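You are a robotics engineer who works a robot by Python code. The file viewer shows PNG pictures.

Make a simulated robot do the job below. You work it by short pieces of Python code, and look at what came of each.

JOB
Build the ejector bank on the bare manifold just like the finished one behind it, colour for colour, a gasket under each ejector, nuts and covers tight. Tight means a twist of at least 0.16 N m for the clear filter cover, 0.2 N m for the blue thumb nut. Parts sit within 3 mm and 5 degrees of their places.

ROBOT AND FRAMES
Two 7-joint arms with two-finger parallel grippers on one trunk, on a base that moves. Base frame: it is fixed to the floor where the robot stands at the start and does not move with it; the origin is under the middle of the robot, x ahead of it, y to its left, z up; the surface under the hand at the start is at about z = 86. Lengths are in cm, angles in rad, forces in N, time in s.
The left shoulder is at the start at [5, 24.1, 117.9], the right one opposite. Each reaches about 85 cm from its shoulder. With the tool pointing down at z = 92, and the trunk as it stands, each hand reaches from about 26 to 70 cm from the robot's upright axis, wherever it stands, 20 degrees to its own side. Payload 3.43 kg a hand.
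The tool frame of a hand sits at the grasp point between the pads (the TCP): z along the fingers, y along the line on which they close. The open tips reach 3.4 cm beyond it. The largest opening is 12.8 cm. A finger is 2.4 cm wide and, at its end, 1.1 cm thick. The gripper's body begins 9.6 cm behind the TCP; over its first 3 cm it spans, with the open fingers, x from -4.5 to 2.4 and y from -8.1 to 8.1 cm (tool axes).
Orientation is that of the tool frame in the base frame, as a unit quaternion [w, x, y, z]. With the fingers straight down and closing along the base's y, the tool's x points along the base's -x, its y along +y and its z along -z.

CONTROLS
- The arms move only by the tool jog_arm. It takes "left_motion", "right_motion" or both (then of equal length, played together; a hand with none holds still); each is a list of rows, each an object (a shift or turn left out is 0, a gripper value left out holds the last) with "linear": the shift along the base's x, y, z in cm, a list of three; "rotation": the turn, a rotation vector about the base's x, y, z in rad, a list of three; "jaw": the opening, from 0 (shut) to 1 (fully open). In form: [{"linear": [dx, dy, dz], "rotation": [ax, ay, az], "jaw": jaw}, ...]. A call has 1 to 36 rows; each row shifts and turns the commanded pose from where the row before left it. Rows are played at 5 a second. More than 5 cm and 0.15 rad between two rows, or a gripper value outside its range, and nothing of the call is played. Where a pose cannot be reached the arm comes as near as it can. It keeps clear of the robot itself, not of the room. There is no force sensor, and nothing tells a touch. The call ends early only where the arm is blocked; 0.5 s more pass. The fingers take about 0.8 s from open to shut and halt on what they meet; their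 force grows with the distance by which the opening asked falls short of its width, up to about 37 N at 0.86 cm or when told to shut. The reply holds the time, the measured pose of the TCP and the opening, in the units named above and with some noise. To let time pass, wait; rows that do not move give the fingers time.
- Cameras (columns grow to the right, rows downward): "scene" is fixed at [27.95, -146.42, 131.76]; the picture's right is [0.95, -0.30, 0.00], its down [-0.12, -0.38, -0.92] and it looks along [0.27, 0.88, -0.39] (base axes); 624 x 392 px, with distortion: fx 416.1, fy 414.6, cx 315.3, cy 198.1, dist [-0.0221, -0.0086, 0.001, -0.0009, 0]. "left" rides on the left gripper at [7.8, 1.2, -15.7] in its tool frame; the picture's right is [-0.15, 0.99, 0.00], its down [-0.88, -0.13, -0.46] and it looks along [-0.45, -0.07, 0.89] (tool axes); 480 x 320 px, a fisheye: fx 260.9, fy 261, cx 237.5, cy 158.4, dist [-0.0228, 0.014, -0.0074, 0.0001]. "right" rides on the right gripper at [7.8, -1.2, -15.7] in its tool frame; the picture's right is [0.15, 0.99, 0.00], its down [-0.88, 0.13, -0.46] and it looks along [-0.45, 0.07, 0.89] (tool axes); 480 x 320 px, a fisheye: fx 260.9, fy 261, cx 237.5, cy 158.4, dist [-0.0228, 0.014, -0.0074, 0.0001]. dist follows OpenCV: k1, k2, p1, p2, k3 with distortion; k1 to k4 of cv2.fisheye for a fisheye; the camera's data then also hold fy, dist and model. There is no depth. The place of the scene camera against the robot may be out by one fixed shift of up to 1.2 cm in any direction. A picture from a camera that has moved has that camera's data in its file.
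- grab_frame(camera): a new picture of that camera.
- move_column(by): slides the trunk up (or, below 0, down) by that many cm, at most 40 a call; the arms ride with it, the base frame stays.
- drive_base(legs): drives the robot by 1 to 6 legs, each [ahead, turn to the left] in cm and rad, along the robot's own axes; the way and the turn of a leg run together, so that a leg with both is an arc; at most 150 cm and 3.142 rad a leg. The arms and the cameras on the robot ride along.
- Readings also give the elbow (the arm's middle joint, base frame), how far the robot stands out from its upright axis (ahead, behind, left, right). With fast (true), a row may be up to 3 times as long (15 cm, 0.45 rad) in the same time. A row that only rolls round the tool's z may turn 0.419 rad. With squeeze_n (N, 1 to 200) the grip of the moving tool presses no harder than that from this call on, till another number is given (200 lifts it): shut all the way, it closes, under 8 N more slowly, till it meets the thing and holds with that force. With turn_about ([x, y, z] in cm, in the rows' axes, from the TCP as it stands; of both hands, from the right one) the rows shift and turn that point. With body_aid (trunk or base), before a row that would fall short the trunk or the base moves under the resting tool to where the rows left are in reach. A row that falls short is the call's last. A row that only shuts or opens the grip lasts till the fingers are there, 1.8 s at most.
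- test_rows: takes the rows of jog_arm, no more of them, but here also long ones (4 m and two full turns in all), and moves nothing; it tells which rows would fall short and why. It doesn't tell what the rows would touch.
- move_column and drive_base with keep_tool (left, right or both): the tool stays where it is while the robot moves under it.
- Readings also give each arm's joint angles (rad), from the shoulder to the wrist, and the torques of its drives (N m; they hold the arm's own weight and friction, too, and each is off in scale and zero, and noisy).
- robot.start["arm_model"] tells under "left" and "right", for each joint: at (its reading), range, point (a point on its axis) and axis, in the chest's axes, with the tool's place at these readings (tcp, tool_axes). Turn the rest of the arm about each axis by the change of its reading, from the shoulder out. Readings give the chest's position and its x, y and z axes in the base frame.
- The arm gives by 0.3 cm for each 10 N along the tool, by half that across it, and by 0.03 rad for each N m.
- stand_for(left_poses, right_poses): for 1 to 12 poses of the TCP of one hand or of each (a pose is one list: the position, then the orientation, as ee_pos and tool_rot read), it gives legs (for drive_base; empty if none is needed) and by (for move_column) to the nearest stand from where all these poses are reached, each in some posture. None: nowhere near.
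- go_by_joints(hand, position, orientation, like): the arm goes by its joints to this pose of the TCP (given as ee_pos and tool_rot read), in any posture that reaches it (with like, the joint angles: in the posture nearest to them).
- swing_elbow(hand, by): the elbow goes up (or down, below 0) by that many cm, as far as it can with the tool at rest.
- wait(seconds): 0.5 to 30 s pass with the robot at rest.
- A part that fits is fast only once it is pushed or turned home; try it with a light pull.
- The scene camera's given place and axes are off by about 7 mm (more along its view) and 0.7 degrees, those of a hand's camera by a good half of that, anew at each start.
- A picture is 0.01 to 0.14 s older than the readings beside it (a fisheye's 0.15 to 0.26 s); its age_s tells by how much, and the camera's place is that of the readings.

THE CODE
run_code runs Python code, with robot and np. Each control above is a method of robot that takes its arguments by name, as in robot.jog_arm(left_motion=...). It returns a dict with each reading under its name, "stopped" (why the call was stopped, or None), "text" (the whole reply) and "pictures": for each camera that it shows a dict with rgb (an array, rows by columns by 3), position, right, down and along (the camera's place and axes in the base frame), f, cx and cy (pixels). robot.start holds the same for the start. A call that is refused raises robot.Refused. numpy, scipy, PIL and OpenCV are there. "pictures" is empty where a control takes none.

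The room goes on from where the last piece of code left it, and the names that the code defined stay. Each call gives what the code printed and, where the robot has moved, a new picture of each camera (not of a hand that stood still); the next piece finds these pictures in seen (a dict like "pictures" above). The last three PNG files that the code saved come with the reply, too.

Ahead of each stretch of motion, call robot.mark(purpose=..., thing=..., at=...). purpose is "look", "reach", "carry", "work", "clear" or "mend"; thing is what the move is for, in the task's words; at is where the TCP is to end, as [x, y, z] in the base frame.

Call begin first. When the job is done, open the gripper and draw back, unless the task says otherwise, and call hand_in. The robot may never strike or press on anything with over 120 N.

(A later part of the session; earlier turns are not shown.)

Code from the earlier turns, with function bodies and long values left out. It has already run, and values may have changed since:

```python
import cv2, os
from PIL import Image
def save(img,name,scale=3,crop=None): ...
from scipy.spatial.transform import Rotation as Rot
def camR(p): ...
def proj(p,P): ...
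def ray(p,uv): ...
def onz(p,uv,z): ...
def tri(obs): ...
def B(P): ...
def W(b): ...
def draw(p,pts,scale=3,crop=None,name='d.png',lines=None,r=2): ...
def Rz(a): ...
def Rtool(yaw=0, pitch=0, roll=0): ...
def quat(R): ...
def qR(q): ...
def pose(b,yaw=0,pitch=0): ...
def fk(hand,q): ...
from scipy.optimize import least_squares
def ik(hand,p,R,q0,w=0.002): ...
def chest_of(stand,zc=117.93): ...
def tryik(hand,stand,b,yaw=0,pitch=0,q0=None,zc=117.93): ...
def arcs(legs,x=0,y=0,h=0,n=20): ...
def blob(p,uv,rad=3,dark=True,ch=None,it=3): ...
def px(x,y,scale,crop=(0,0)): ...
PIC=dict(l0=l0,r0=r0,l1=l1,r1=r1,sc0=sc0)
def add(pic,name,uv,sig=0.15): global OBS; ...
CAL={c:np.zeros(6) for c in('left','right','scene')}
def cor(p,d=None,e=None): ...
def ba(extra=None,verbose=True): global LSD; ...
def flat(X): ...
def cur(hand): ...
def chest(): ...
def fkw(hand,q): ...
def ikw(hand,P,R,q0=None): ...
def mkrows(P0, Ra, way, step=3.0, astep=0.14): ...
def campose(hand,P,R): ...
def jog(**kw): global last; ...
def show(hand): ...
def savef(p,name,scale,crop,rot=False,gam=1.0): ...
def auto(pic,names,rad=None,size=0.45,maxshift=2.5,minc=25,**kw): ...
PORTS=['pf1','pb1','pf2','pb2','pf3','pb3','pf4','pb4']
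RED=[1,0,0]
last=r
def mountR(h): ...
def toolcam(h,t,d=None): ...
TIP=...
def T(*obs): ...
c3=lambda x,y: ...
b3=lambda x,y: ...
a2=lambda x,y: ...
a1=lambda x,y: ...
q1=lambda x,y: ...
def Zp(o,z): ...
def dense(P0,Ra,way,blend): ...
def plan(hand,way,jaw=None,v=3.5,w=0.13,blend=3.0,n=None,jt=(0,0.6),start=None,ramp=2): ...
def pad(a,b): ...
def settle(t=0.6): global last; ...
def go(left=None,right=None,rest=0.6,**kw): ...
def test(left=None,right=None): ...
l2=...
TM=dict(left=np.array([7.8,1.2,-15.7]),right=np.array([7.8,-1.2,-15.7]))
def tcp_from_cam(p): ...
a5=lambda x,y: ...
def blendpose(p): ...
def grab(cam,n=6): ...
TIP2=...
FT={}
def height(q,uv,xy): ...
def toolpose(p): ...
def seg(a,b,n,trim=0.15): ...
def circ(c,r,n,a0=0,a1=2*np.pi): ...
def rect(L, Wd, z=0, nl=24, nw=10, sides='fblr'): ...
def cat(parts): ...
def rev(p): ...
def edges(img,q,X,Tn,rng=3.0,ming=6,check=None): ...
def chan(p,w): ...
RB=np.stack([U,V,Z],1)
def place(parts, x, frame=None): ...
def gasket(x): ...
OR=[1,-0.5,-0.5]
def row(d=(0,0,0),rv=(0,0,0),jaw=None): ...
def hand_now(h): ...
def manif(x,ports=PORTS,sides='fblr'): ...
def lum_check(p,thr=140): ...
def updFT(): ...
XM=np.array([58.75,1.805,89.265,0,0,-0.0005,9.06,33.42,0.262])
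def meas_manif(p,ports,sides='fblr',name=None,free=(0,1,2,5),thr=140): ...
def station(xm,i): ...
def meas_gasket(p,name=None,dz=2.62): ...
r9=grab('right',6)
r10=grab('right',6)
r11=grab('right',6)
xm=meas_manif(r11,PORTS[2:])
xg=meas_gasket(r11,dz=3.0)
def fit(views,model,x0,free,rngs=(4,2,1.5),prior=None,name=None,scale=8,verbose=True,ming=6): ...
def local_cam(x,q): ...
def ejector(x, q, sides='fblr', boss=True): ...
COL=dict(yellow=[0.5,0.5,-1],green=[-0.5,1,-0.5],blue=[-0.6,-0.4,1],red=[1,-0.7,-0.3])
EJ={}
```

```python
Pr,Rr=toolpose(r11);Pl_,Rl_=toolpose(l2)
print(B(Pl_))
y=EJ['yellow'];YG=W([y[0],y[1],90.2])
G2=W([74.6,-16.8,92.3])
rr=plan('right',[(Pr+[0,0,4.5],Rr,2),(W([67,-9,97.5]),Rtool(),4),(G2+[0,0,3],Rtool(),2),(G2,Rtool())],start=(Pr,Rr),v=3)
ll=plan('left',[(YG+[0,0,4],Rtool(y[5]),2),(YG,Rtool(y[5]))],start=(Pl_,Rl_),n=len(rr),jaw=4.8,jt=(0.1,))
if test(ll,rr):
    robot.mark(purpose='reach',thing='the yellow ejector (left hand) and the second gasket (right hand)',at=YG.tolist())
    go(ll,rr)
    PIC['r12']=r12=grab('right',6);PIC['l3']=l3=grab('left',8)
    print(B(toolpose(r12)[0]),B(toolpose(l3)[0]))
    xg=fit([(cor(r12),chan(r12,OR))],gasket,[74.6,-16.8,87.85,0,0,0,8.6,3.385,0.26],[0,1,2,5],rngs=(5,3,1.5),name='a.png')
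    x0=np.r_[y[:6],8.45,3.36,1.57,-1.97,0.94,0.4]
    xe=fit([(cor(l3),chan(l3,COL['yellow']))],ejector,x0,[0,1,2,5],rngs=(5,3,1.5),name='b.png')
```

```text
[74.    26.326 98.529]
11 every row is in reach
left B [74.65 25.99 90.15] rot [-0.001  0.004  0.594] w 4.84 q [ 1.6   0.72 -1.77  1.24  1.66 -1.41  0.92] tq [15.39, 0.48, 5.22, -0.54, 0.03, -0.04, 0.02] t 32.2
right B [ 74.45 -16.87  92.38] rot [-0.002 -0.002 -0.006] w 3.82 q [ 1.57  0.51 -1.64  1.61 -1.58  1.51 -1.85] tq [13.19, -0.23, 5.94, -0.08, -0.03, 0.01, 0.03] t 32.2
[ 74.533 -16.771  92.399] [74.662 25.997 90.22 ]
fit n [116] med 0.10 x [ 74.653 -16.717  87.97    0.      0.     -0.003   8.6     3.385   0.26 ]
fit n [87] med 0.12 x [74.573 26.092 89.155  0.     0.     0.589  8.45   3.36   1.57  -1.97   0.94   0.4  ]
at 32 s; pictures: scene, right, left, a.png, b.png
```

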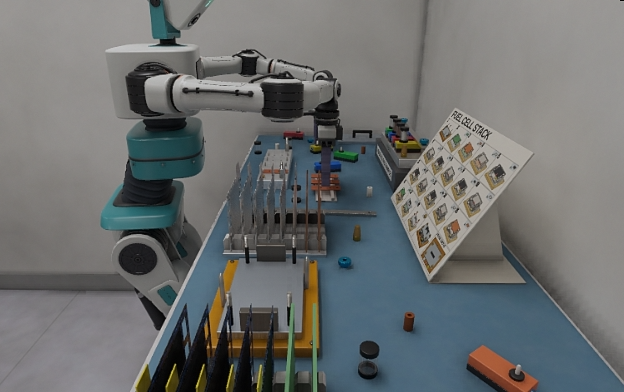

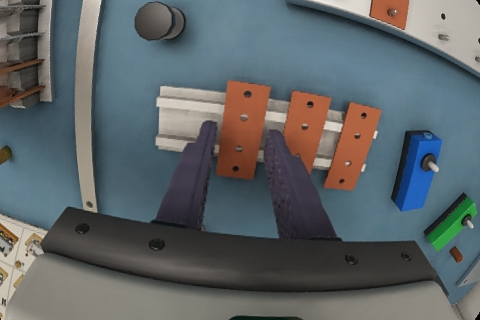

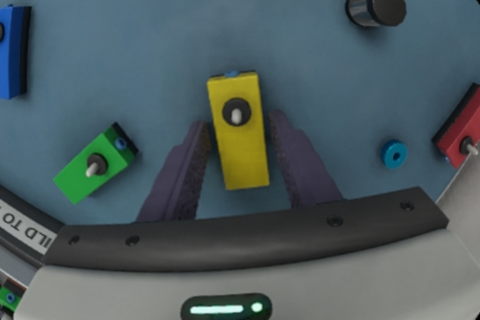

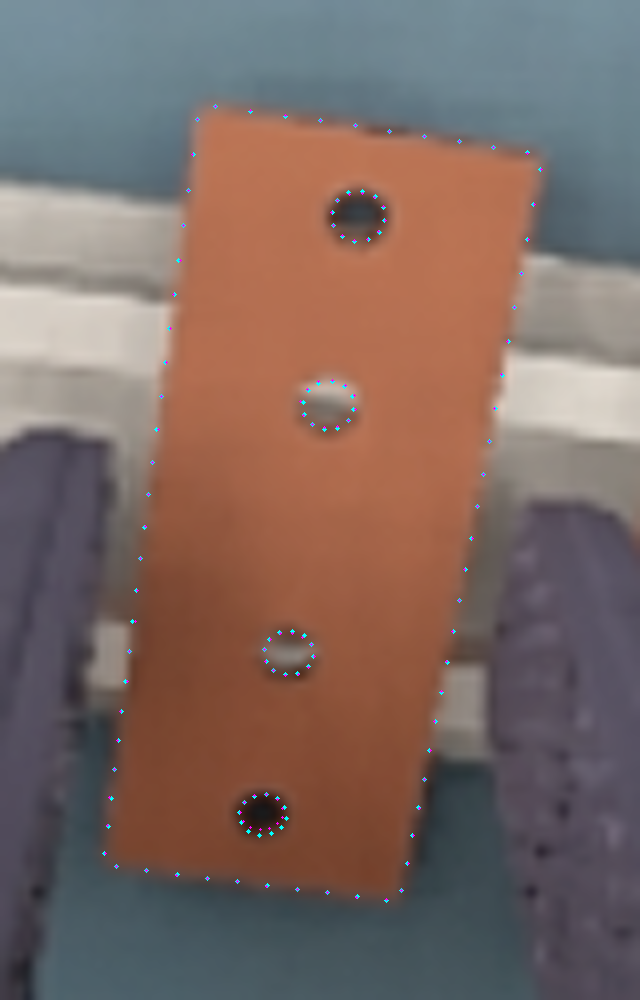

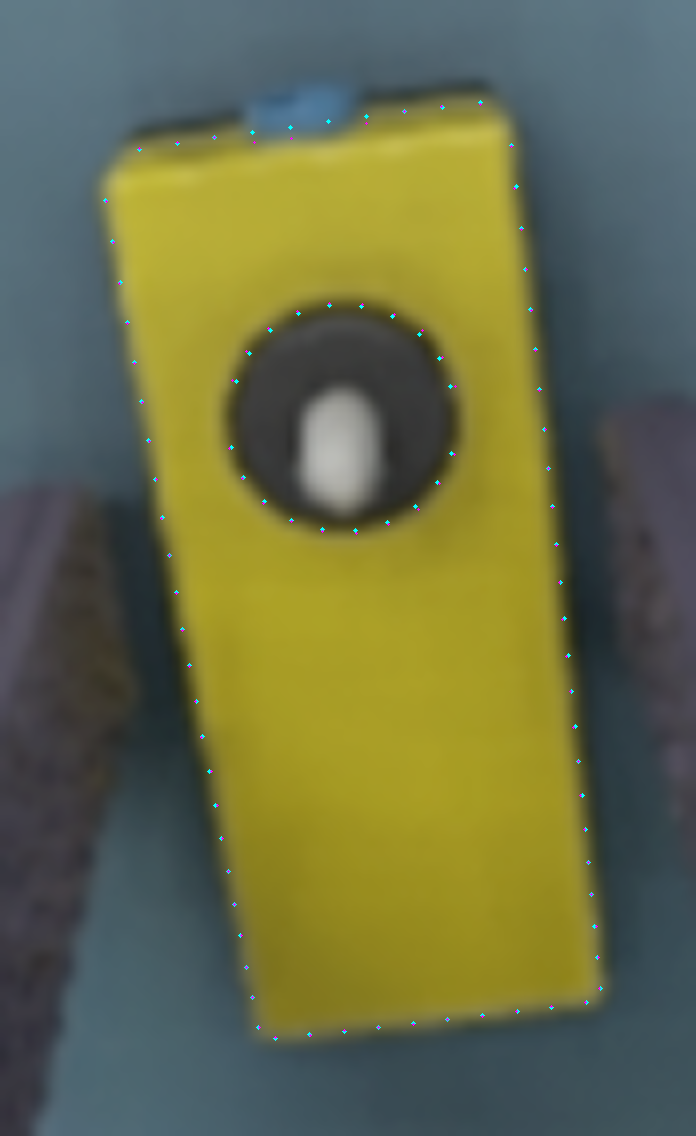

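```python
def pick_gasket(h,p,xg):
    Pt,Rt=toolpose(p);G=W(xg[:3]+[-0.02,0,2.58])
    robot.mark(purpose='reach',thing='a gasket',at=G.tolist())
    rows=plan(h,[(G+[0,0,1.0],Rtool(xg[5]),0.3),(G,Rtool(xg[5]))],start=(Pt,Rt),v=0.8)
    jog(**{h+'_motion':rows+[row(),row(jaw=0)]},squeeze_n=12);show(h)
    p=grab(h,3);x=meas_gasket(p);Pt,Rt=toolpose(p);print('in tool',Rt.T@(W(x[:3])-Pt))
    return p,x
r13,xg=pick_gasket('right',r12,xg)
assert 3.2<last['right_width']<3.45
Pt,Rt=toolpose(r13);off=W(xg[:3])-Pt
tgt=W(station(XM,2)+[0,0,1.95])-off
robot.mark(purpose='carry',thing='the second gasket',at=(tgt-[0,0,1.35]).tolist())
rr=plan('right',[(Pt+[0,0,4.5],Rt,2.5),(W([66,-4,97]),Rtool(),5),(tgt+[0,0,2.4],Rtool(),2),(tgt,Rtool())],start=(Pt,Rt),v=3)
if test(right=rr):
    go(right=rr)
    PIC['r14']=r14=grab('right',6)
    xm=meas_manif(r14,PORTS[4:],name='a.png');xg=meas_gasket(r14,'b.png');print('offset',station(xm,2)-xg[:3],xm[5]-xg[5])
```

```text
right B [ 74.38 -16.96  90.47] rot [-0.005  0.003  0.002] w 3.32 q [ 1.54  0.5  -1.65  1.6  -1.6   1.48 -1.87] tq [13.0, 0.22, 5.79, 0.06, -0.02, 0.0, 0.06] t 34.4
fit n [116] med 0.11 x [ 74.58  -16.878  87.882  -0.003   0.003   0.001   8.6     3.385   0.26 ]
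in tool [-0.088 -0.014  2.542]
12 every row is in reach
right B [58.42 -1.21 93.83] rot [ 0.007 -0.003  0.   ] w 3.32 q [ 1.62  0.04 -1.64  1.7  -1.53  1.5  -1.3 ] tq [11.64, 0.77, 5.92, -0.48, -0.04, -0.02, 0.04] t 37.8
fit n [132] med 0.18 x [58.726  1.81  89.233  0.     0.     0.001  9.06  33.42   0.262]
fit n [116] med 0.11 x [58.704 -1.144 91.148  0.011 -0.017 -0.     8.6    3.385  0.26 ]
offset [ 0.023 -0.046 -1.915] 0.0009304902372264972
at 38 s; pictures: scene, right, a.png, b.png
```

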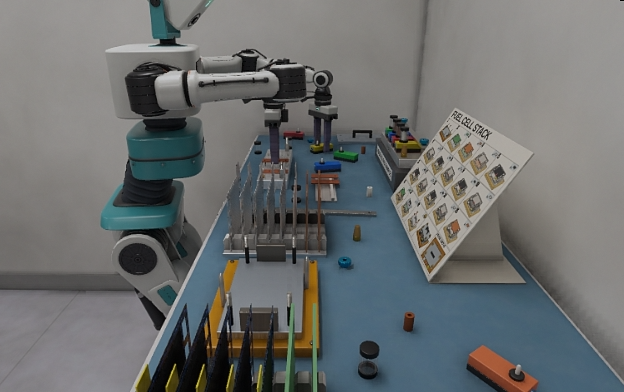

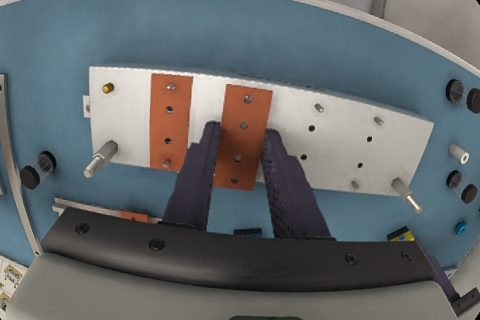

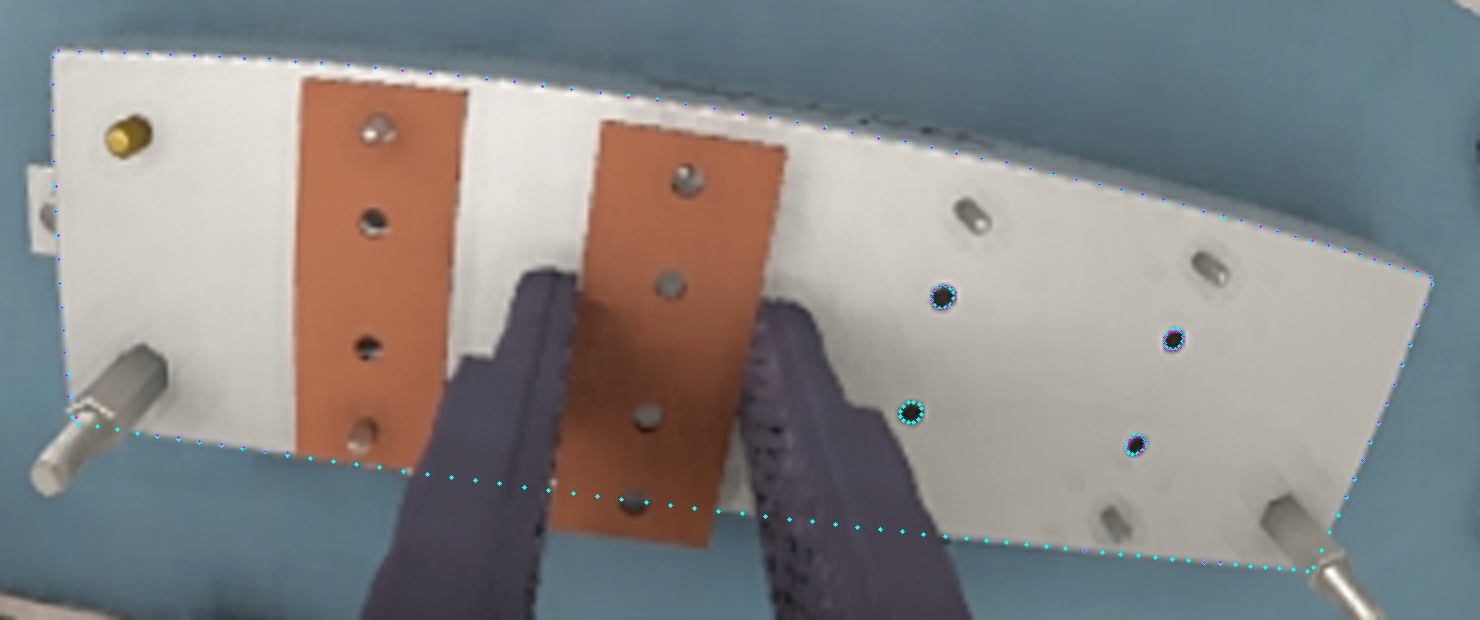

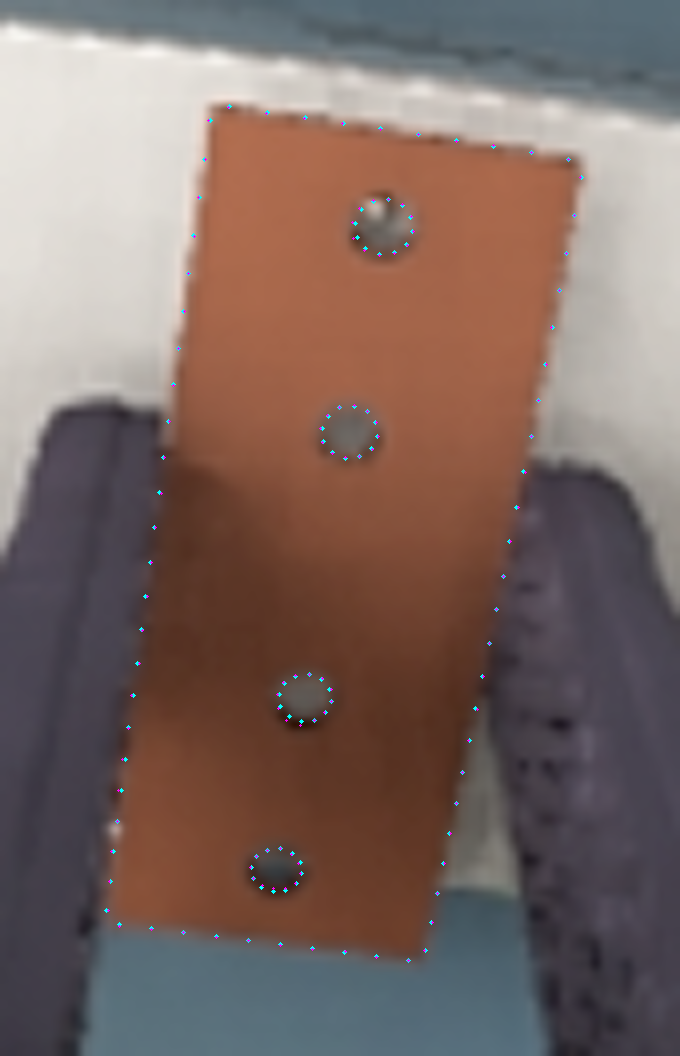

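```python
def lower_gasket(h,o,dyaw,i,ports):
    dz=o[2]+0.6
    go(**{h:[row((o[0],o[1],dz*0.2),(0,0,dyaw)),row((0,0,dz*0.25)),row((0,0,dz*0.3)),row((0,0,dz*0.25))]},rest=0)
    p=grab(h,4);xm=meas_manif(p,ports);xg=meas_gasket(p);o=station(xm,i)-xg[:3];print('offset',o,xm[5]-xg[5])
    savef(p,'a.png',6,(170,60,330,200),gam=0.8)
    return o,xg
o,xg=lower_gasket('right',station(xm,2)-xg[:3],xm[5]-xg[5],2,PORTS[4:])
if -o[2]<0.8 and abs(xg[4])<0.05:
    robot.mark(purpose='clear',thing='the second gasket',at=cur('right')[0].tolist())
    jog(right_motion=[row(jaw=3.85)]);show('right')
    r15=grab('right',4);xm=meas_manif(r15,PORTS[4:]);xg=meas_gasket(r15,dz=3.0);print('offset',station(xm,2)-xg[:3],xm[5]-xg[5])
    savef(r15,'b.png',6,(130,60,330,200),gam=0.8)
```

```text
right B [58.61 -1.13 92.59] rot [ 0.006 -0.001  0.002] w 3.32 q [ 1.6   0.04 -1.66  1.7  -1.56  1.48 -1.31] tq [11.52, 1.09, 5.46, -1.34, -0.75, 0.06, 0.03] t 39.1
fit n [137] med 0.16 x [58.803  1.871 89.195  0.     0.    -0.002  9.06  33.42   0.262]
fit n [112] med 0.12 x [58.868 -1.1   89.87   0.002 -0.018 -0.002  8.6    3.385  0.26 ]
offset [-0.072 -0.028 -0.675] 6.24939835436847e-05
right B [58.83 -1.23 92.54] rot [ 0.005 -0.007  0.   ] w 3.82 q [ 1.6   0.04 -1.66  1.7  -1.56  1.48 -1.3 ] tq [11.04, 0.41, 6.09, -0.46, 0.05, -0.05, -0.01] t 39.7
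fit n [144] med 0.15 x [58.903  1.807 89.287  0.     0.     0.     9.06  33.42   0.262]
fit n [113] med 0.11 x [58.951 -1.15  89.613 -0.011 -0.014  0.001  8.6    3.385  0.26 ]
offset [-0.047 -0.043 -0.326] -0.00018556686198813226
at 40 s; pictures: scene, right, a.png, b.png
```

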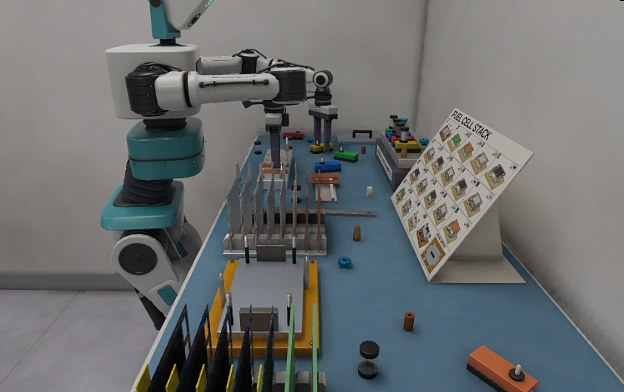

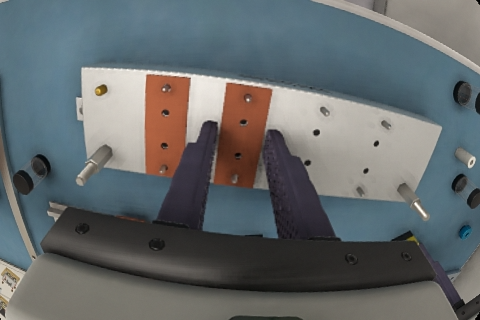

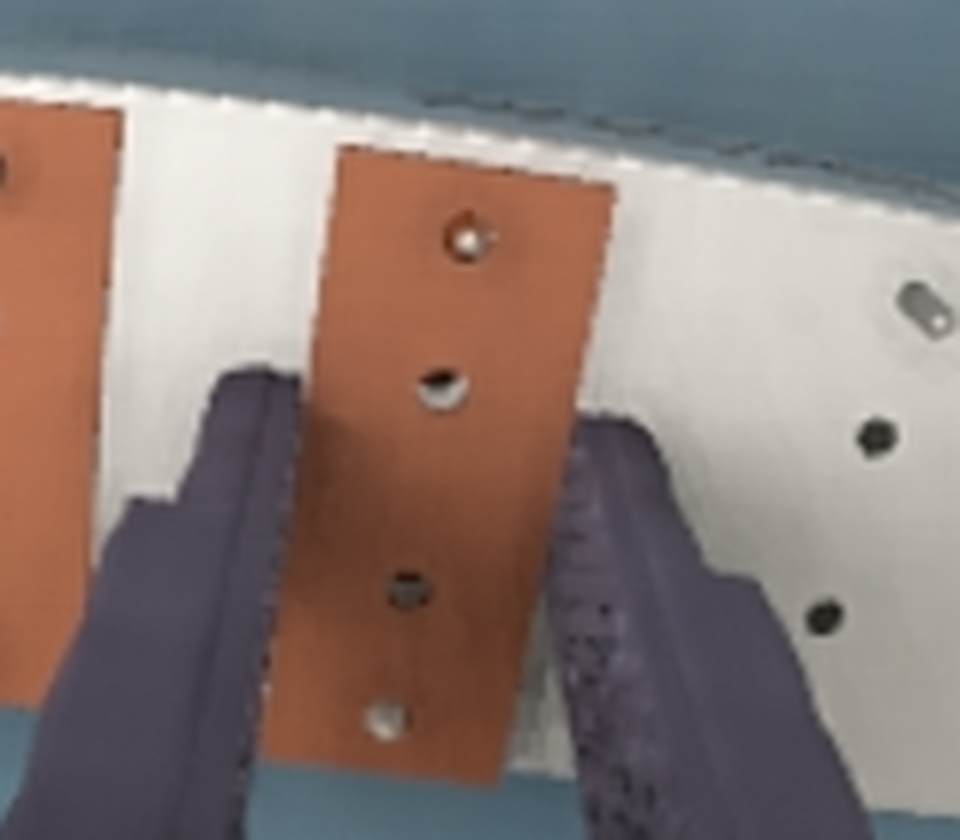

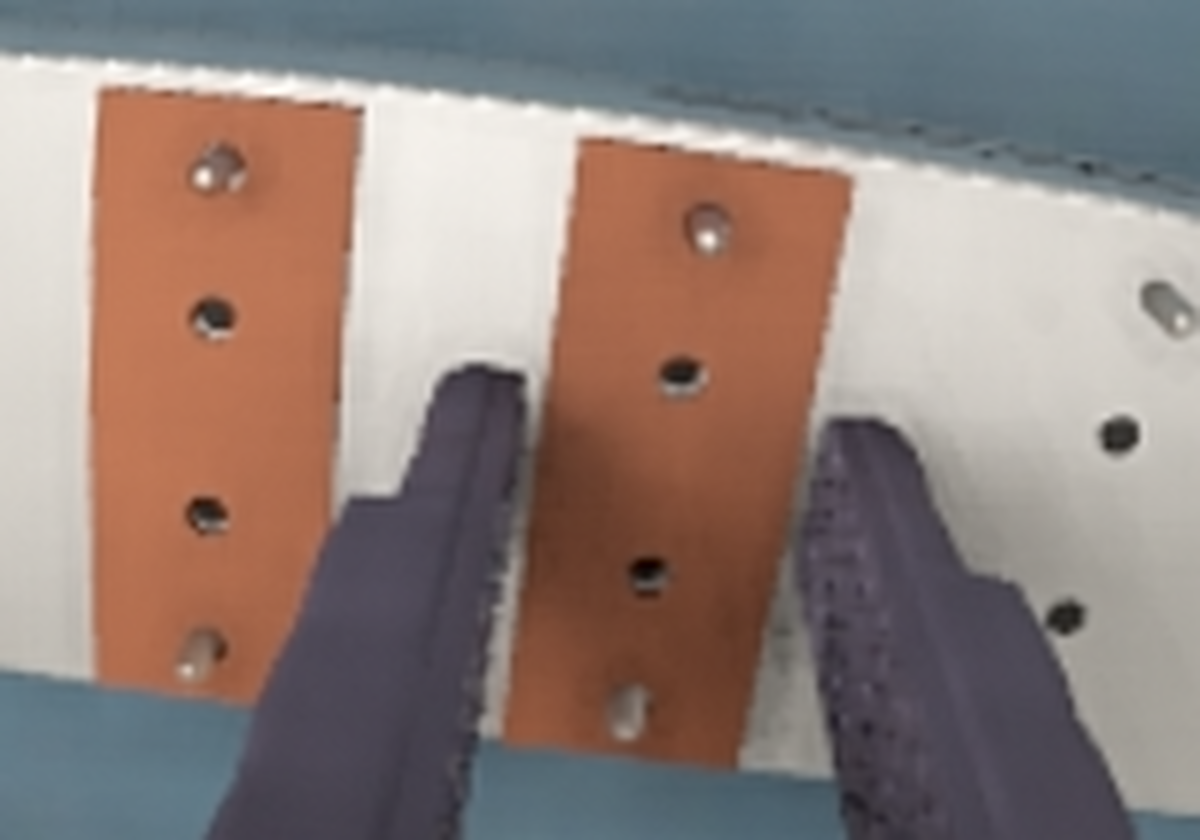

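```python
Pr,Rr=toolpose(r15)
G3=W([74.6,-11.62,92.3])
rr=plan('right',[(Pr+[0,0,4.0],Rr,2),(G3+[0,0,4],Rtool(),3),(G3,Rtool())],start=(Pr,Rr),v=3)
assert test(right=rr)
robot.mark(purpose='reach',thing='the third gasket',at=W([74.6,-11.6,90.45]).tolist())
go(right=rr)
PIC['r16']=r16=grab('right',5);print(B(toolpose(r16)[0]))
xg=fit([(cor(r16),chan(r16,OR))],gasket,[74.6,-11.62,87.9,0,0,0,8.6,3.385,0.26],[0,1,2,5],rngs=(5,3,1.5))
assert np.linalg.norm(xg[:3]-[74.6,-11.62,87.9])<0.35
r17,xg=pick_gasket('right',r16,xg)
assert 3.2<last['right_width']<3.45
Pt,Rt=toolpose(r17);off=W(xg[:3])-Pt
tgt=W(station(XM,3)+[0,0,1.95])-off
robot.mark(purpose='carry',thing='the third gasket',at=(tgt-[0,0,1.35]).tolist())
rr=plan('right',[(Pt+[0,0,5],Rt,2.5),(tgt+[0,0,2.8],Rtool(),2.5),(tgt,Rtool())],start=(Pt,Rt),v=3)
if test(right=rr):
    go(right=rr)
    PIC['r18']=r18=grab('right',6)
    xm=meas_manif(r18,PORTS[6:],name='a.png');xg=meas_gasket(r18,'b.png');print('offset',station(xm,3)-xg[:3],xm[5]-xg[5])
```

```text
11 every row is in reach
right B [ 74.25 -11.68  92.33] rot [ 0.001 -0.004  0.002] w 3.82 q [ 1.58  0.35 -1.65  1.49 -1.56  1.5  -1.82] tq [13.71, 0.36, 5.79, -0.23, -0.02, -0.01, 0.04] t 42.8
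[ 74.414 -11.613  92.29 ]
fit n [116] med 0.10 x [ 74.619 -11.573  87.886   0.      0.     -0.002   8.6     3.385   0.26 ]
right B [ 74.69 -11.65  90.59] rot [ 0.002  0.002 -0.006] w 3.37 q [ 1.55  0.34 -1.66  1.47 -1.58  1.47 -1.82] tq [13.6, -0.08, 5.74, -0.11, -0.02, -0.01, 0.04] t 45.0
fit n [116] med 0.15 x [ 74.783 -11.591  87.877   0.006  -0.003  -0.004   8.6     3.385   0.26 ]
in tool [-0.015 -0.009  2.574]
12 every row is in reach
right B [58.46  4.75 93.81] rot [0.004 0.001 0.004] w 3.37 q [ 1.6  -0.14 -1.62  1.45 -1.54  1.52 -1.36] tq [11.49, 0.65, 5.81, -0.31, -0.02, -0.01, 0.04] t 48.4
fit n [107] med 0.10 x [58.704  1.762 89.279  0.     0.    -0.001  9.06  33.42   0.262]
fit n [116] med 0.11 x [58.618  4.801 91.163  0.002 -0.009  0.002  8.6    3.385  0.26 ]
offset [ 0.089 -0.039 -1.884] -0.002786051127382807
at 48 s; pictures: scene, right, a.png, b.png
```

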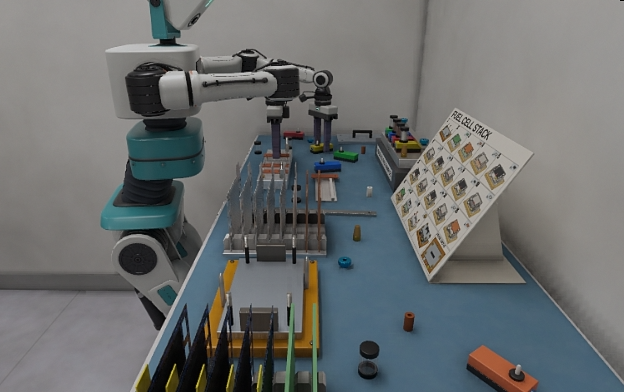

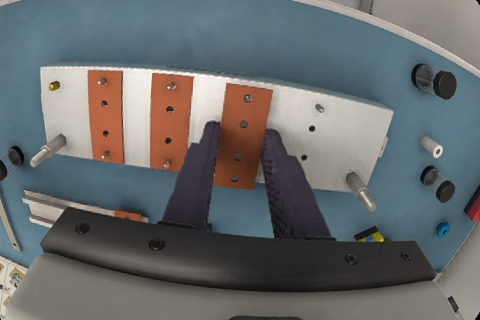

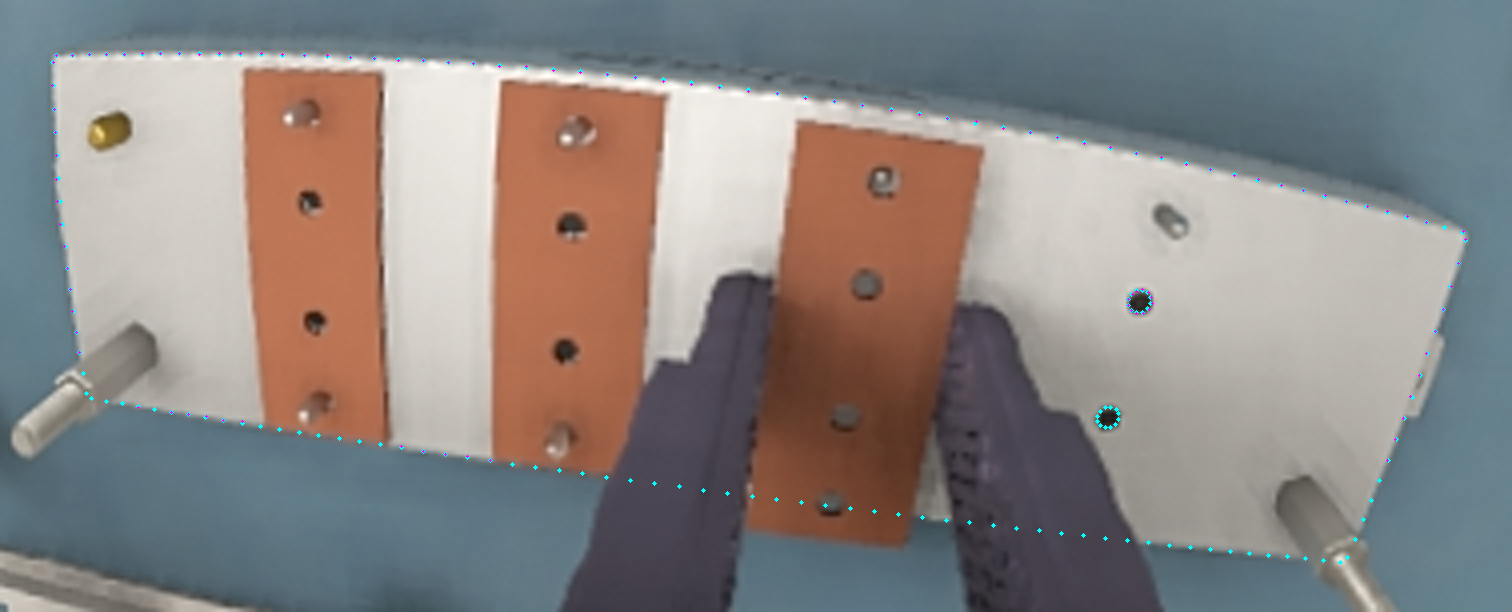

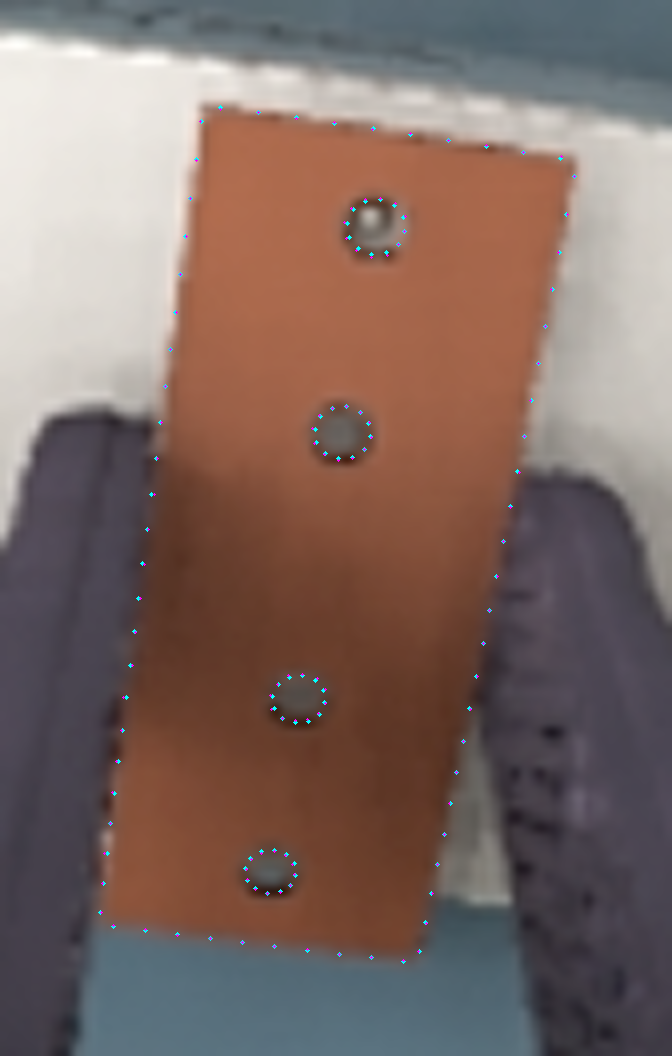

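```python
CMD={h:[cur(h)[0].copy(),cur(h)[1].copy()] for h in('left','right')};LOG=[]
def jog(**kw):
    global last
    r=robot.jog_arm(**kw); last=r
    for h in('left','right'):
        for w in kw.get(h+'_motion',[]) or []:
            CMD[h][0]=CMD[h][0]+np.array(w.get('linear',[0,0,0]));CMD[h][1]=Rot.from_rotvec(w.get('rotation',[0,0,0])).as_matrix()@CMD[h][1]
    if r['stopped']: print('STOPPED',r['stopped'])
    return r
def show(hand):
    P,R=cur(hand);rv=Rot.from_matrix(R@Rtool().T).as_rotvec()
    e=B(P-CMD[hand][0]);er=B(Rot.from_matrix(R@CMD[hand][1].T).as_rotvec());LOG.append((hand,last['clock'],e,er,B(last['chest position'])))
    print(hand,'B',B(P).round(2),'rot',B(rv).round(3),'w',last[hand+'_width'],'| err',e.round(2),er.round(3),'chest',B(last['chest position']).round(2),'\n    q',np.round(last[hand+'_joint angles'],2),'tq',last[hand+'_joint torques'],'t',last['clock'])
show('right')
o=station(xm,3)-xg[:3];o[0]*=0.4
o,xg=lower_gasket('right',o,xm[5]-xg[5],3,PORTS[6:])
if -o[2]<0.8 and abs(xg[4])<0.05:
    robot.mark(purpose='clear',thing='the third gasket',at=cur('right')[0].tolist())
    jog(right_motion=[row(jaw=3.85)]);show('right')
    r19=grab('right',4);xm=meas_manif(r19,PORTS[6:]);xg=meas_gasket(r19,dz=3.0);print('offset',station(xm,3)-xg[:3],xm[5]-xg[5])
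    savef(r19,'b.png',5,(70,55,330,200),gam=0.8)
```

```text
right B [58.46  4.75 93.81] rot [0.004 0.001 0.004] w 3.37 | err [0. 0. 0.] [0. 0. 0.] chest [ 24.84 -14.22 117.96] 
    q [ 1.6  -0.14 -1.62  1.45 -1.54  1.52 -1.36] tq [11.49, 0.65, 5.81, -0.31, -0.02, -0.01, 0.04] t 48.4
right B [58.53  4.68 92.59] rot [ 0.008 -0.001  0.002] w 3.37 | err [ 0.03 -0.03  0.06] [ 0.004 -0.001  0.001] chest [ 24.84 -14.2  117.96] 
    q [ 1.58 -0.14 -1.64  1.45 -1.56  1.5  -1.36] tq [10.91, 0.82, 5.06, 0.05, 0.08, 0.49, 0.02] t 49.4
fit n [105] med 0.11 x [58.709  1.876 89.064  0.     0.    -0.002  9.06  33.42   0.262]
fit n [116] med 0.13 x [58.68   4.813 89.952  0.006 -0.009  0.     8.6    3.385  0.26 ]
offset [ 0.034  0.063 -0.888] -0.002075150569461849
at 49 s; pictures: scene, right, a.png
```

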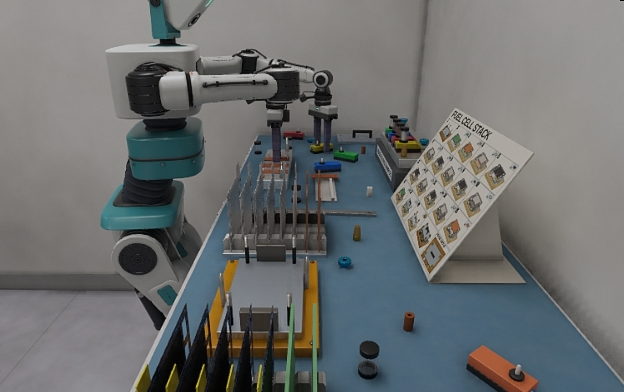

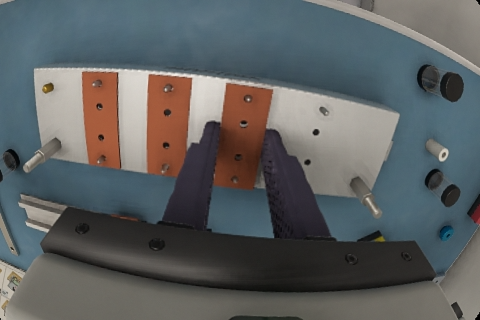

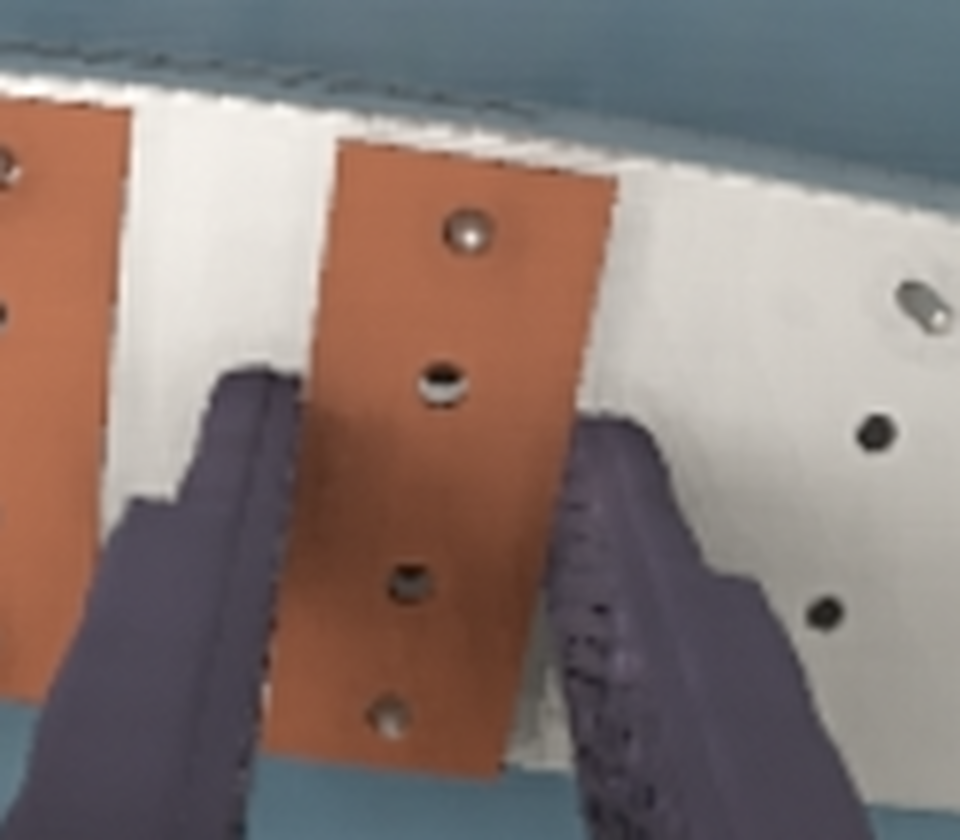

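```python
robot.mark(purpose='clear',thing='the third gasket',at=cur('right')[0].tolist())
jog(right_motion=[row((0,0,-0.08)),row(jaw=3.85)]);show('right')
r19=grab('right',4);xm=meas_manif(r19,PORTS[6:]);xg=meas_gasket(r19,dz=3.0);print('offset',station(xm,3)-xg[:3],xm[5]-xg[5])
savef(r19,'b.png',5,(70,55,330,200),gam=0.8)
y=EJ['blue'];BG=W([y[0],y[1],90.2])
Pr,Rr=toolpose(r19)
rr=plan('right',[(Pr+[0,0,4.5],Rr,2),(BG+[0,0,7.0],Rtool(y[5]),3),(BG,Rtool(y[5]))],start=(Pr,Rr),v=3,jaw=5.0,jt=(0.3,))
if test(right=rr) and np.abs(station(xm,3)-xg[:3])[2]<0.45:
    robot.mark(purpose='reach',thing='the blue ejector',at=BG.tolist())
    go(right=rr)
    PIC['r20']=r20=grab('right',6);print(B(toolpose(r20)[0]))
    x0=np.r_[y[:6],8.45,3.36,1.57,-1.97,0.94,0.4]
    xe=fit([(cor(r20),chan(r20,COL['blue']))],ejector,x0,[0,1,5,6,7,9,10],rngs=(5,3,1.5),name='c.png')
```

```text
right B [58.68  4.71 92.47] rot [0.004 0.001 0.   ] w 3.83 | err [0.19 0.   0.02] [-0.     0.    -0.001] chest [ 24.84 -14.23 117.96] 
    q [ 1.58 -0.15 -1.64  1.45 -1.56  1.5  -1.36] tq [11.03, 0.45, 5.57, 0.0, -0.13, -0.11, 0.09] t 50.2
fit n [100] med 0.10 x [58.797  1.877 89.265  0.     0.    -0.     9.06  33.42   0.262]
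fit n [110] med 0.10 x [58.788  4.832 89.448 -0.001 -0.023 -0.004  8.6    3.385  0.26 ]
offset [ 0.01   0.045 -0.182] 0.0035764491104032714
11 every row is in reach
right B [75.67  2.6  90.13] rot [0.002 0.    0.221] w 5.04 | err [-0.09 -0.   -0.06] [-0.001  0.002  0.001] chest [ 24.84 -14.22 117.96] 
    q [ 1.52 -0.17 -1.64  0.82 -1.57  1.49 -2.19] tq [14.6, -0.06, 4.1, -0.2, -0.02, 0.0, 0.04] t 53.5
[75.769  2.627 90.156]
fit n [85] med 0.13 x [75.911  2.712 89.018  0.     0.     0.216  8.51   3.341  1.57  -1.945  0.966  0.4  ]
at 53 s; pictures: scene, right, b.png, c.png
```

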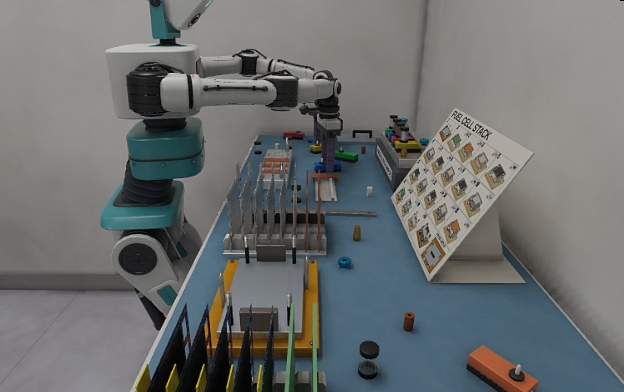

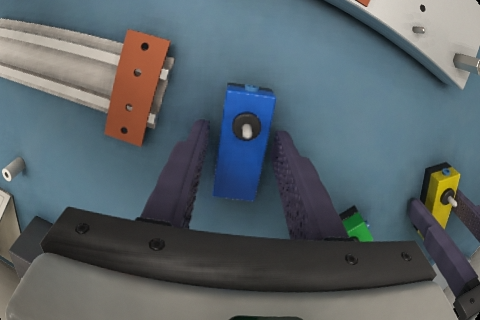

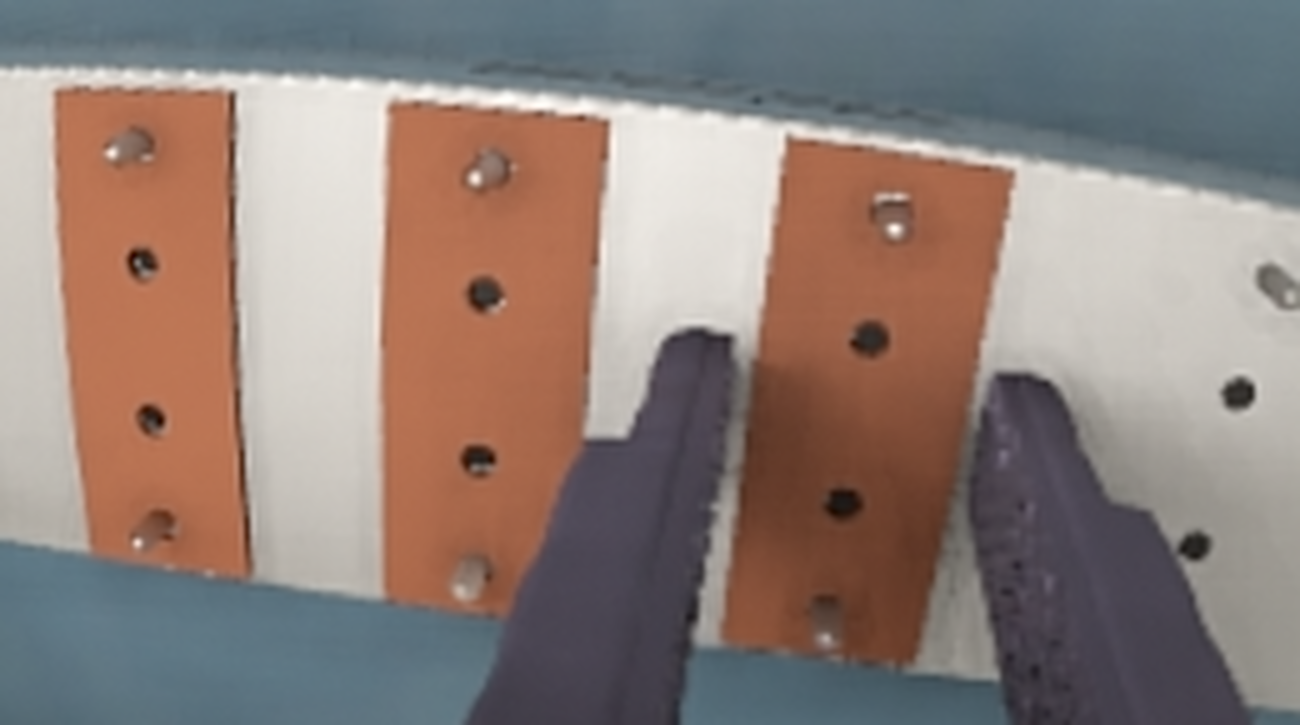

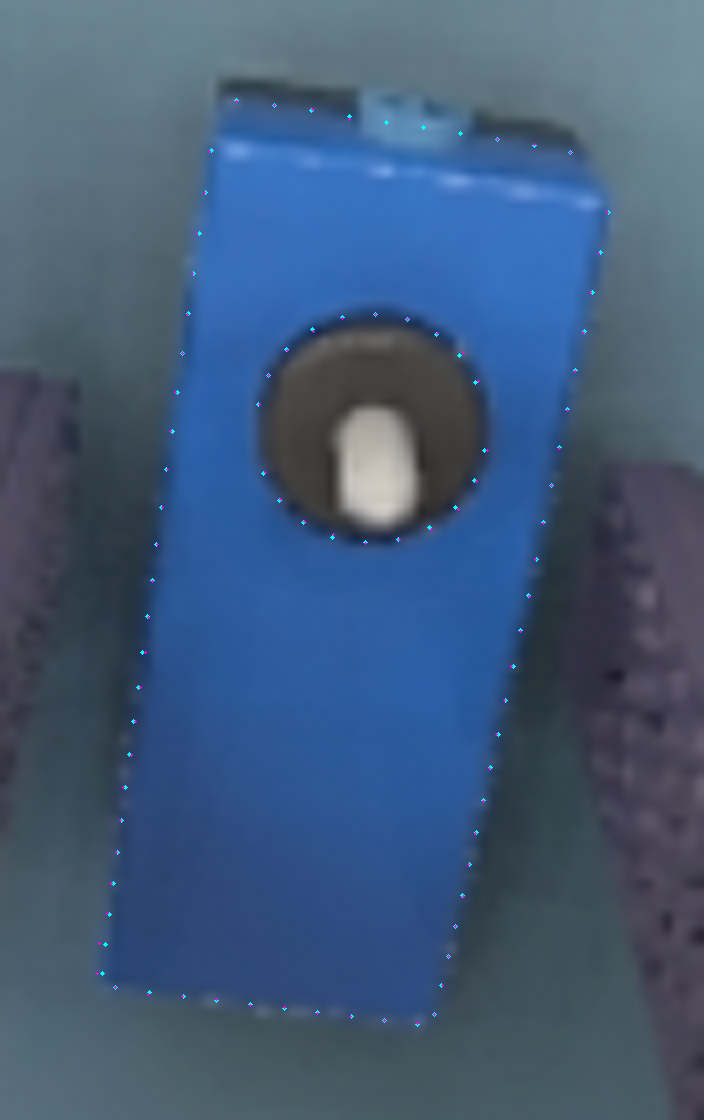

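```python
def ejector(x,q,sides='fblr',boss=True):
    L,Wd,hc,bu,br,bh=x[6:12];c=local_cam(x,q);parts=[]
    vis=dict(f=c[0]<-L/2,b=c[0]>L/2,r=c[1]<-Wd/2,l=c[1]>Wd/2)
    for s_ in sides: parts+=rect(L,Wd,-hc if vis[s_] else -0.08,sides=s_)
    if boss:
        a=np.arctan2(c[1],c[0]-bu)
        parts+=[rev(circ((bu,0,0),br,10,a-1.3,a+1.3)),rev(circ((bu,0,bh),br,10,a+1.8,a+2*np.pi-1.8))]
    return place(cat(parts),x)
ED=[8.58,3.37,1.6,-1.98,0.96,0.4]
def meas_ej(p,col,x0=None,free=(0,1,2,5),name=None,rngs=(5,3,1.5)):
    if x0 is None:
        Pt,Rt=toolpose(p);x0=np.r_[B(Pt+Rt@[0,0,1.15]),Rot.from_matrix(RB.T@Rt@Rtool().T@RB).as_euler('xyz')]
    return fit([(cor(p),chan(p,COL[col]))],ejector,np.r_[x0[:6],ED],free,rngs=rngs,name=name)
xe=meas_ej(r20,'blue',EJ['blue']);xe_l=meas_ej(l3,'yellow',EJ['yellow'])
robot.mark(purpose='reach',thing='the blue ejector',at=W([xe[0],xe[1],90.2]).tolist())
Pt,Rt=toolpose(r20);d=xe[:3]-B(Pt)
jog(right_motion=[row((d[0]*0.7,d[1]*0.7,0)),row(jaw=0)],squeeze_n=25);show('right')
r21=grab('right',4);xe=meas_ej(r21,'blue');Pt,Rt=toolpose(r21);inhand=Rt.T@(W(xe[:3])-Pt);print('in tool',inhand)
assert 3.0<last['right_width']<3.5
Rg=Rz(-xe[5])@Rt
tgt=W(station(XM,3)+[0,0,1.7+2.8])-Rg@inhand
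robot.mark(purpose='carry',thing='the blue ejector',at=(tgt-[0,0,1.5]).tolist())
rr=plan('right',[(Pt+[0,0,7],Rt,3),(tgt+[0,0,2.4],Rg,2.2),(tgt,Rg)],start=(Pt,Rt),v=3)
if test(right=rr):
    go(right=rr)
    PIC['r22']=r22=grab('right',6)
    xm=meas_manif(r22,PORTS[6:],name='a.png');xe=meas_ej(r22,'blue',name='b.png');print('offset',station(xm,3)-xe[:3],xm[5]-xe[5])
    Pt,Rt=toolpose(r22);print('in tool',Rt.T@(W(xe[:3])-Pt))
```

```text
fit n [85] med 0.11 x [75.955  2.73  88.981  0.     0.     0.216  8.58   3.37   1.6   -1.98   0.96   0.4  ]
fit n [84] med 0.10 x [74.599 26.103 89.103  0.     0.     0.589  8.58   3.37   1.6   -1.98   0.96   0.4  ]
right B [76.09  2.65 90.14] rot [0.002 0.    0.221] w 3.36 | err [ 0.21 -0.02 -0.05] [-0.001  0.002  0.001] chest [ 24.84 -14.22 117.96] 
    q [ 1.52 -0.18 -1.64  0.79 -1.56  1.49 -2.2 ] tq [14.41, -0.28, 4.07, -0.05, -0.04, -0.05, 0.07] t 55.1
fit n [85] med 0.09 x [76.099  2.745 89.024  0.002  0.002  0.217  8.58   3.37   1.6   -1.98   0.96   0.4  ]
in tool [ 0.035 -0.007  1.191]
11 every row is in reach
right B [58.7   4.97 94.94] rot [0. 0. 0.] w 3.36 | err [0.16 0.24 0.  ] [-0.002  0.002 -0.003] chest [ 24.85 -14.22 117.96] 
    q [ 1.62 -0.15 -1.6   1.44 -1.52  1.54 -1.37] tq [12.15, 0.8, 6.12, -0.51, -0.03, 0.0, 0.03] t 58.3
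fit n [103] med 0.11 x [58.81   1.882 89.254  0.     0.    -0.001  9.06  33.42   0.262]
fit n [84] med 0.14 x [58.694  4.986 93.724 -0.003  0.001 -0.003  8.58   3.37   1.6   -1.98   0.96   0.4  ]
offset [ 0.12  -0.104 -4.47 ] 0.0013586630164036044
in tool [ 0.043 -0.008  1.195]
at 58 s; pictures: scene, right, a.png, b.png
```

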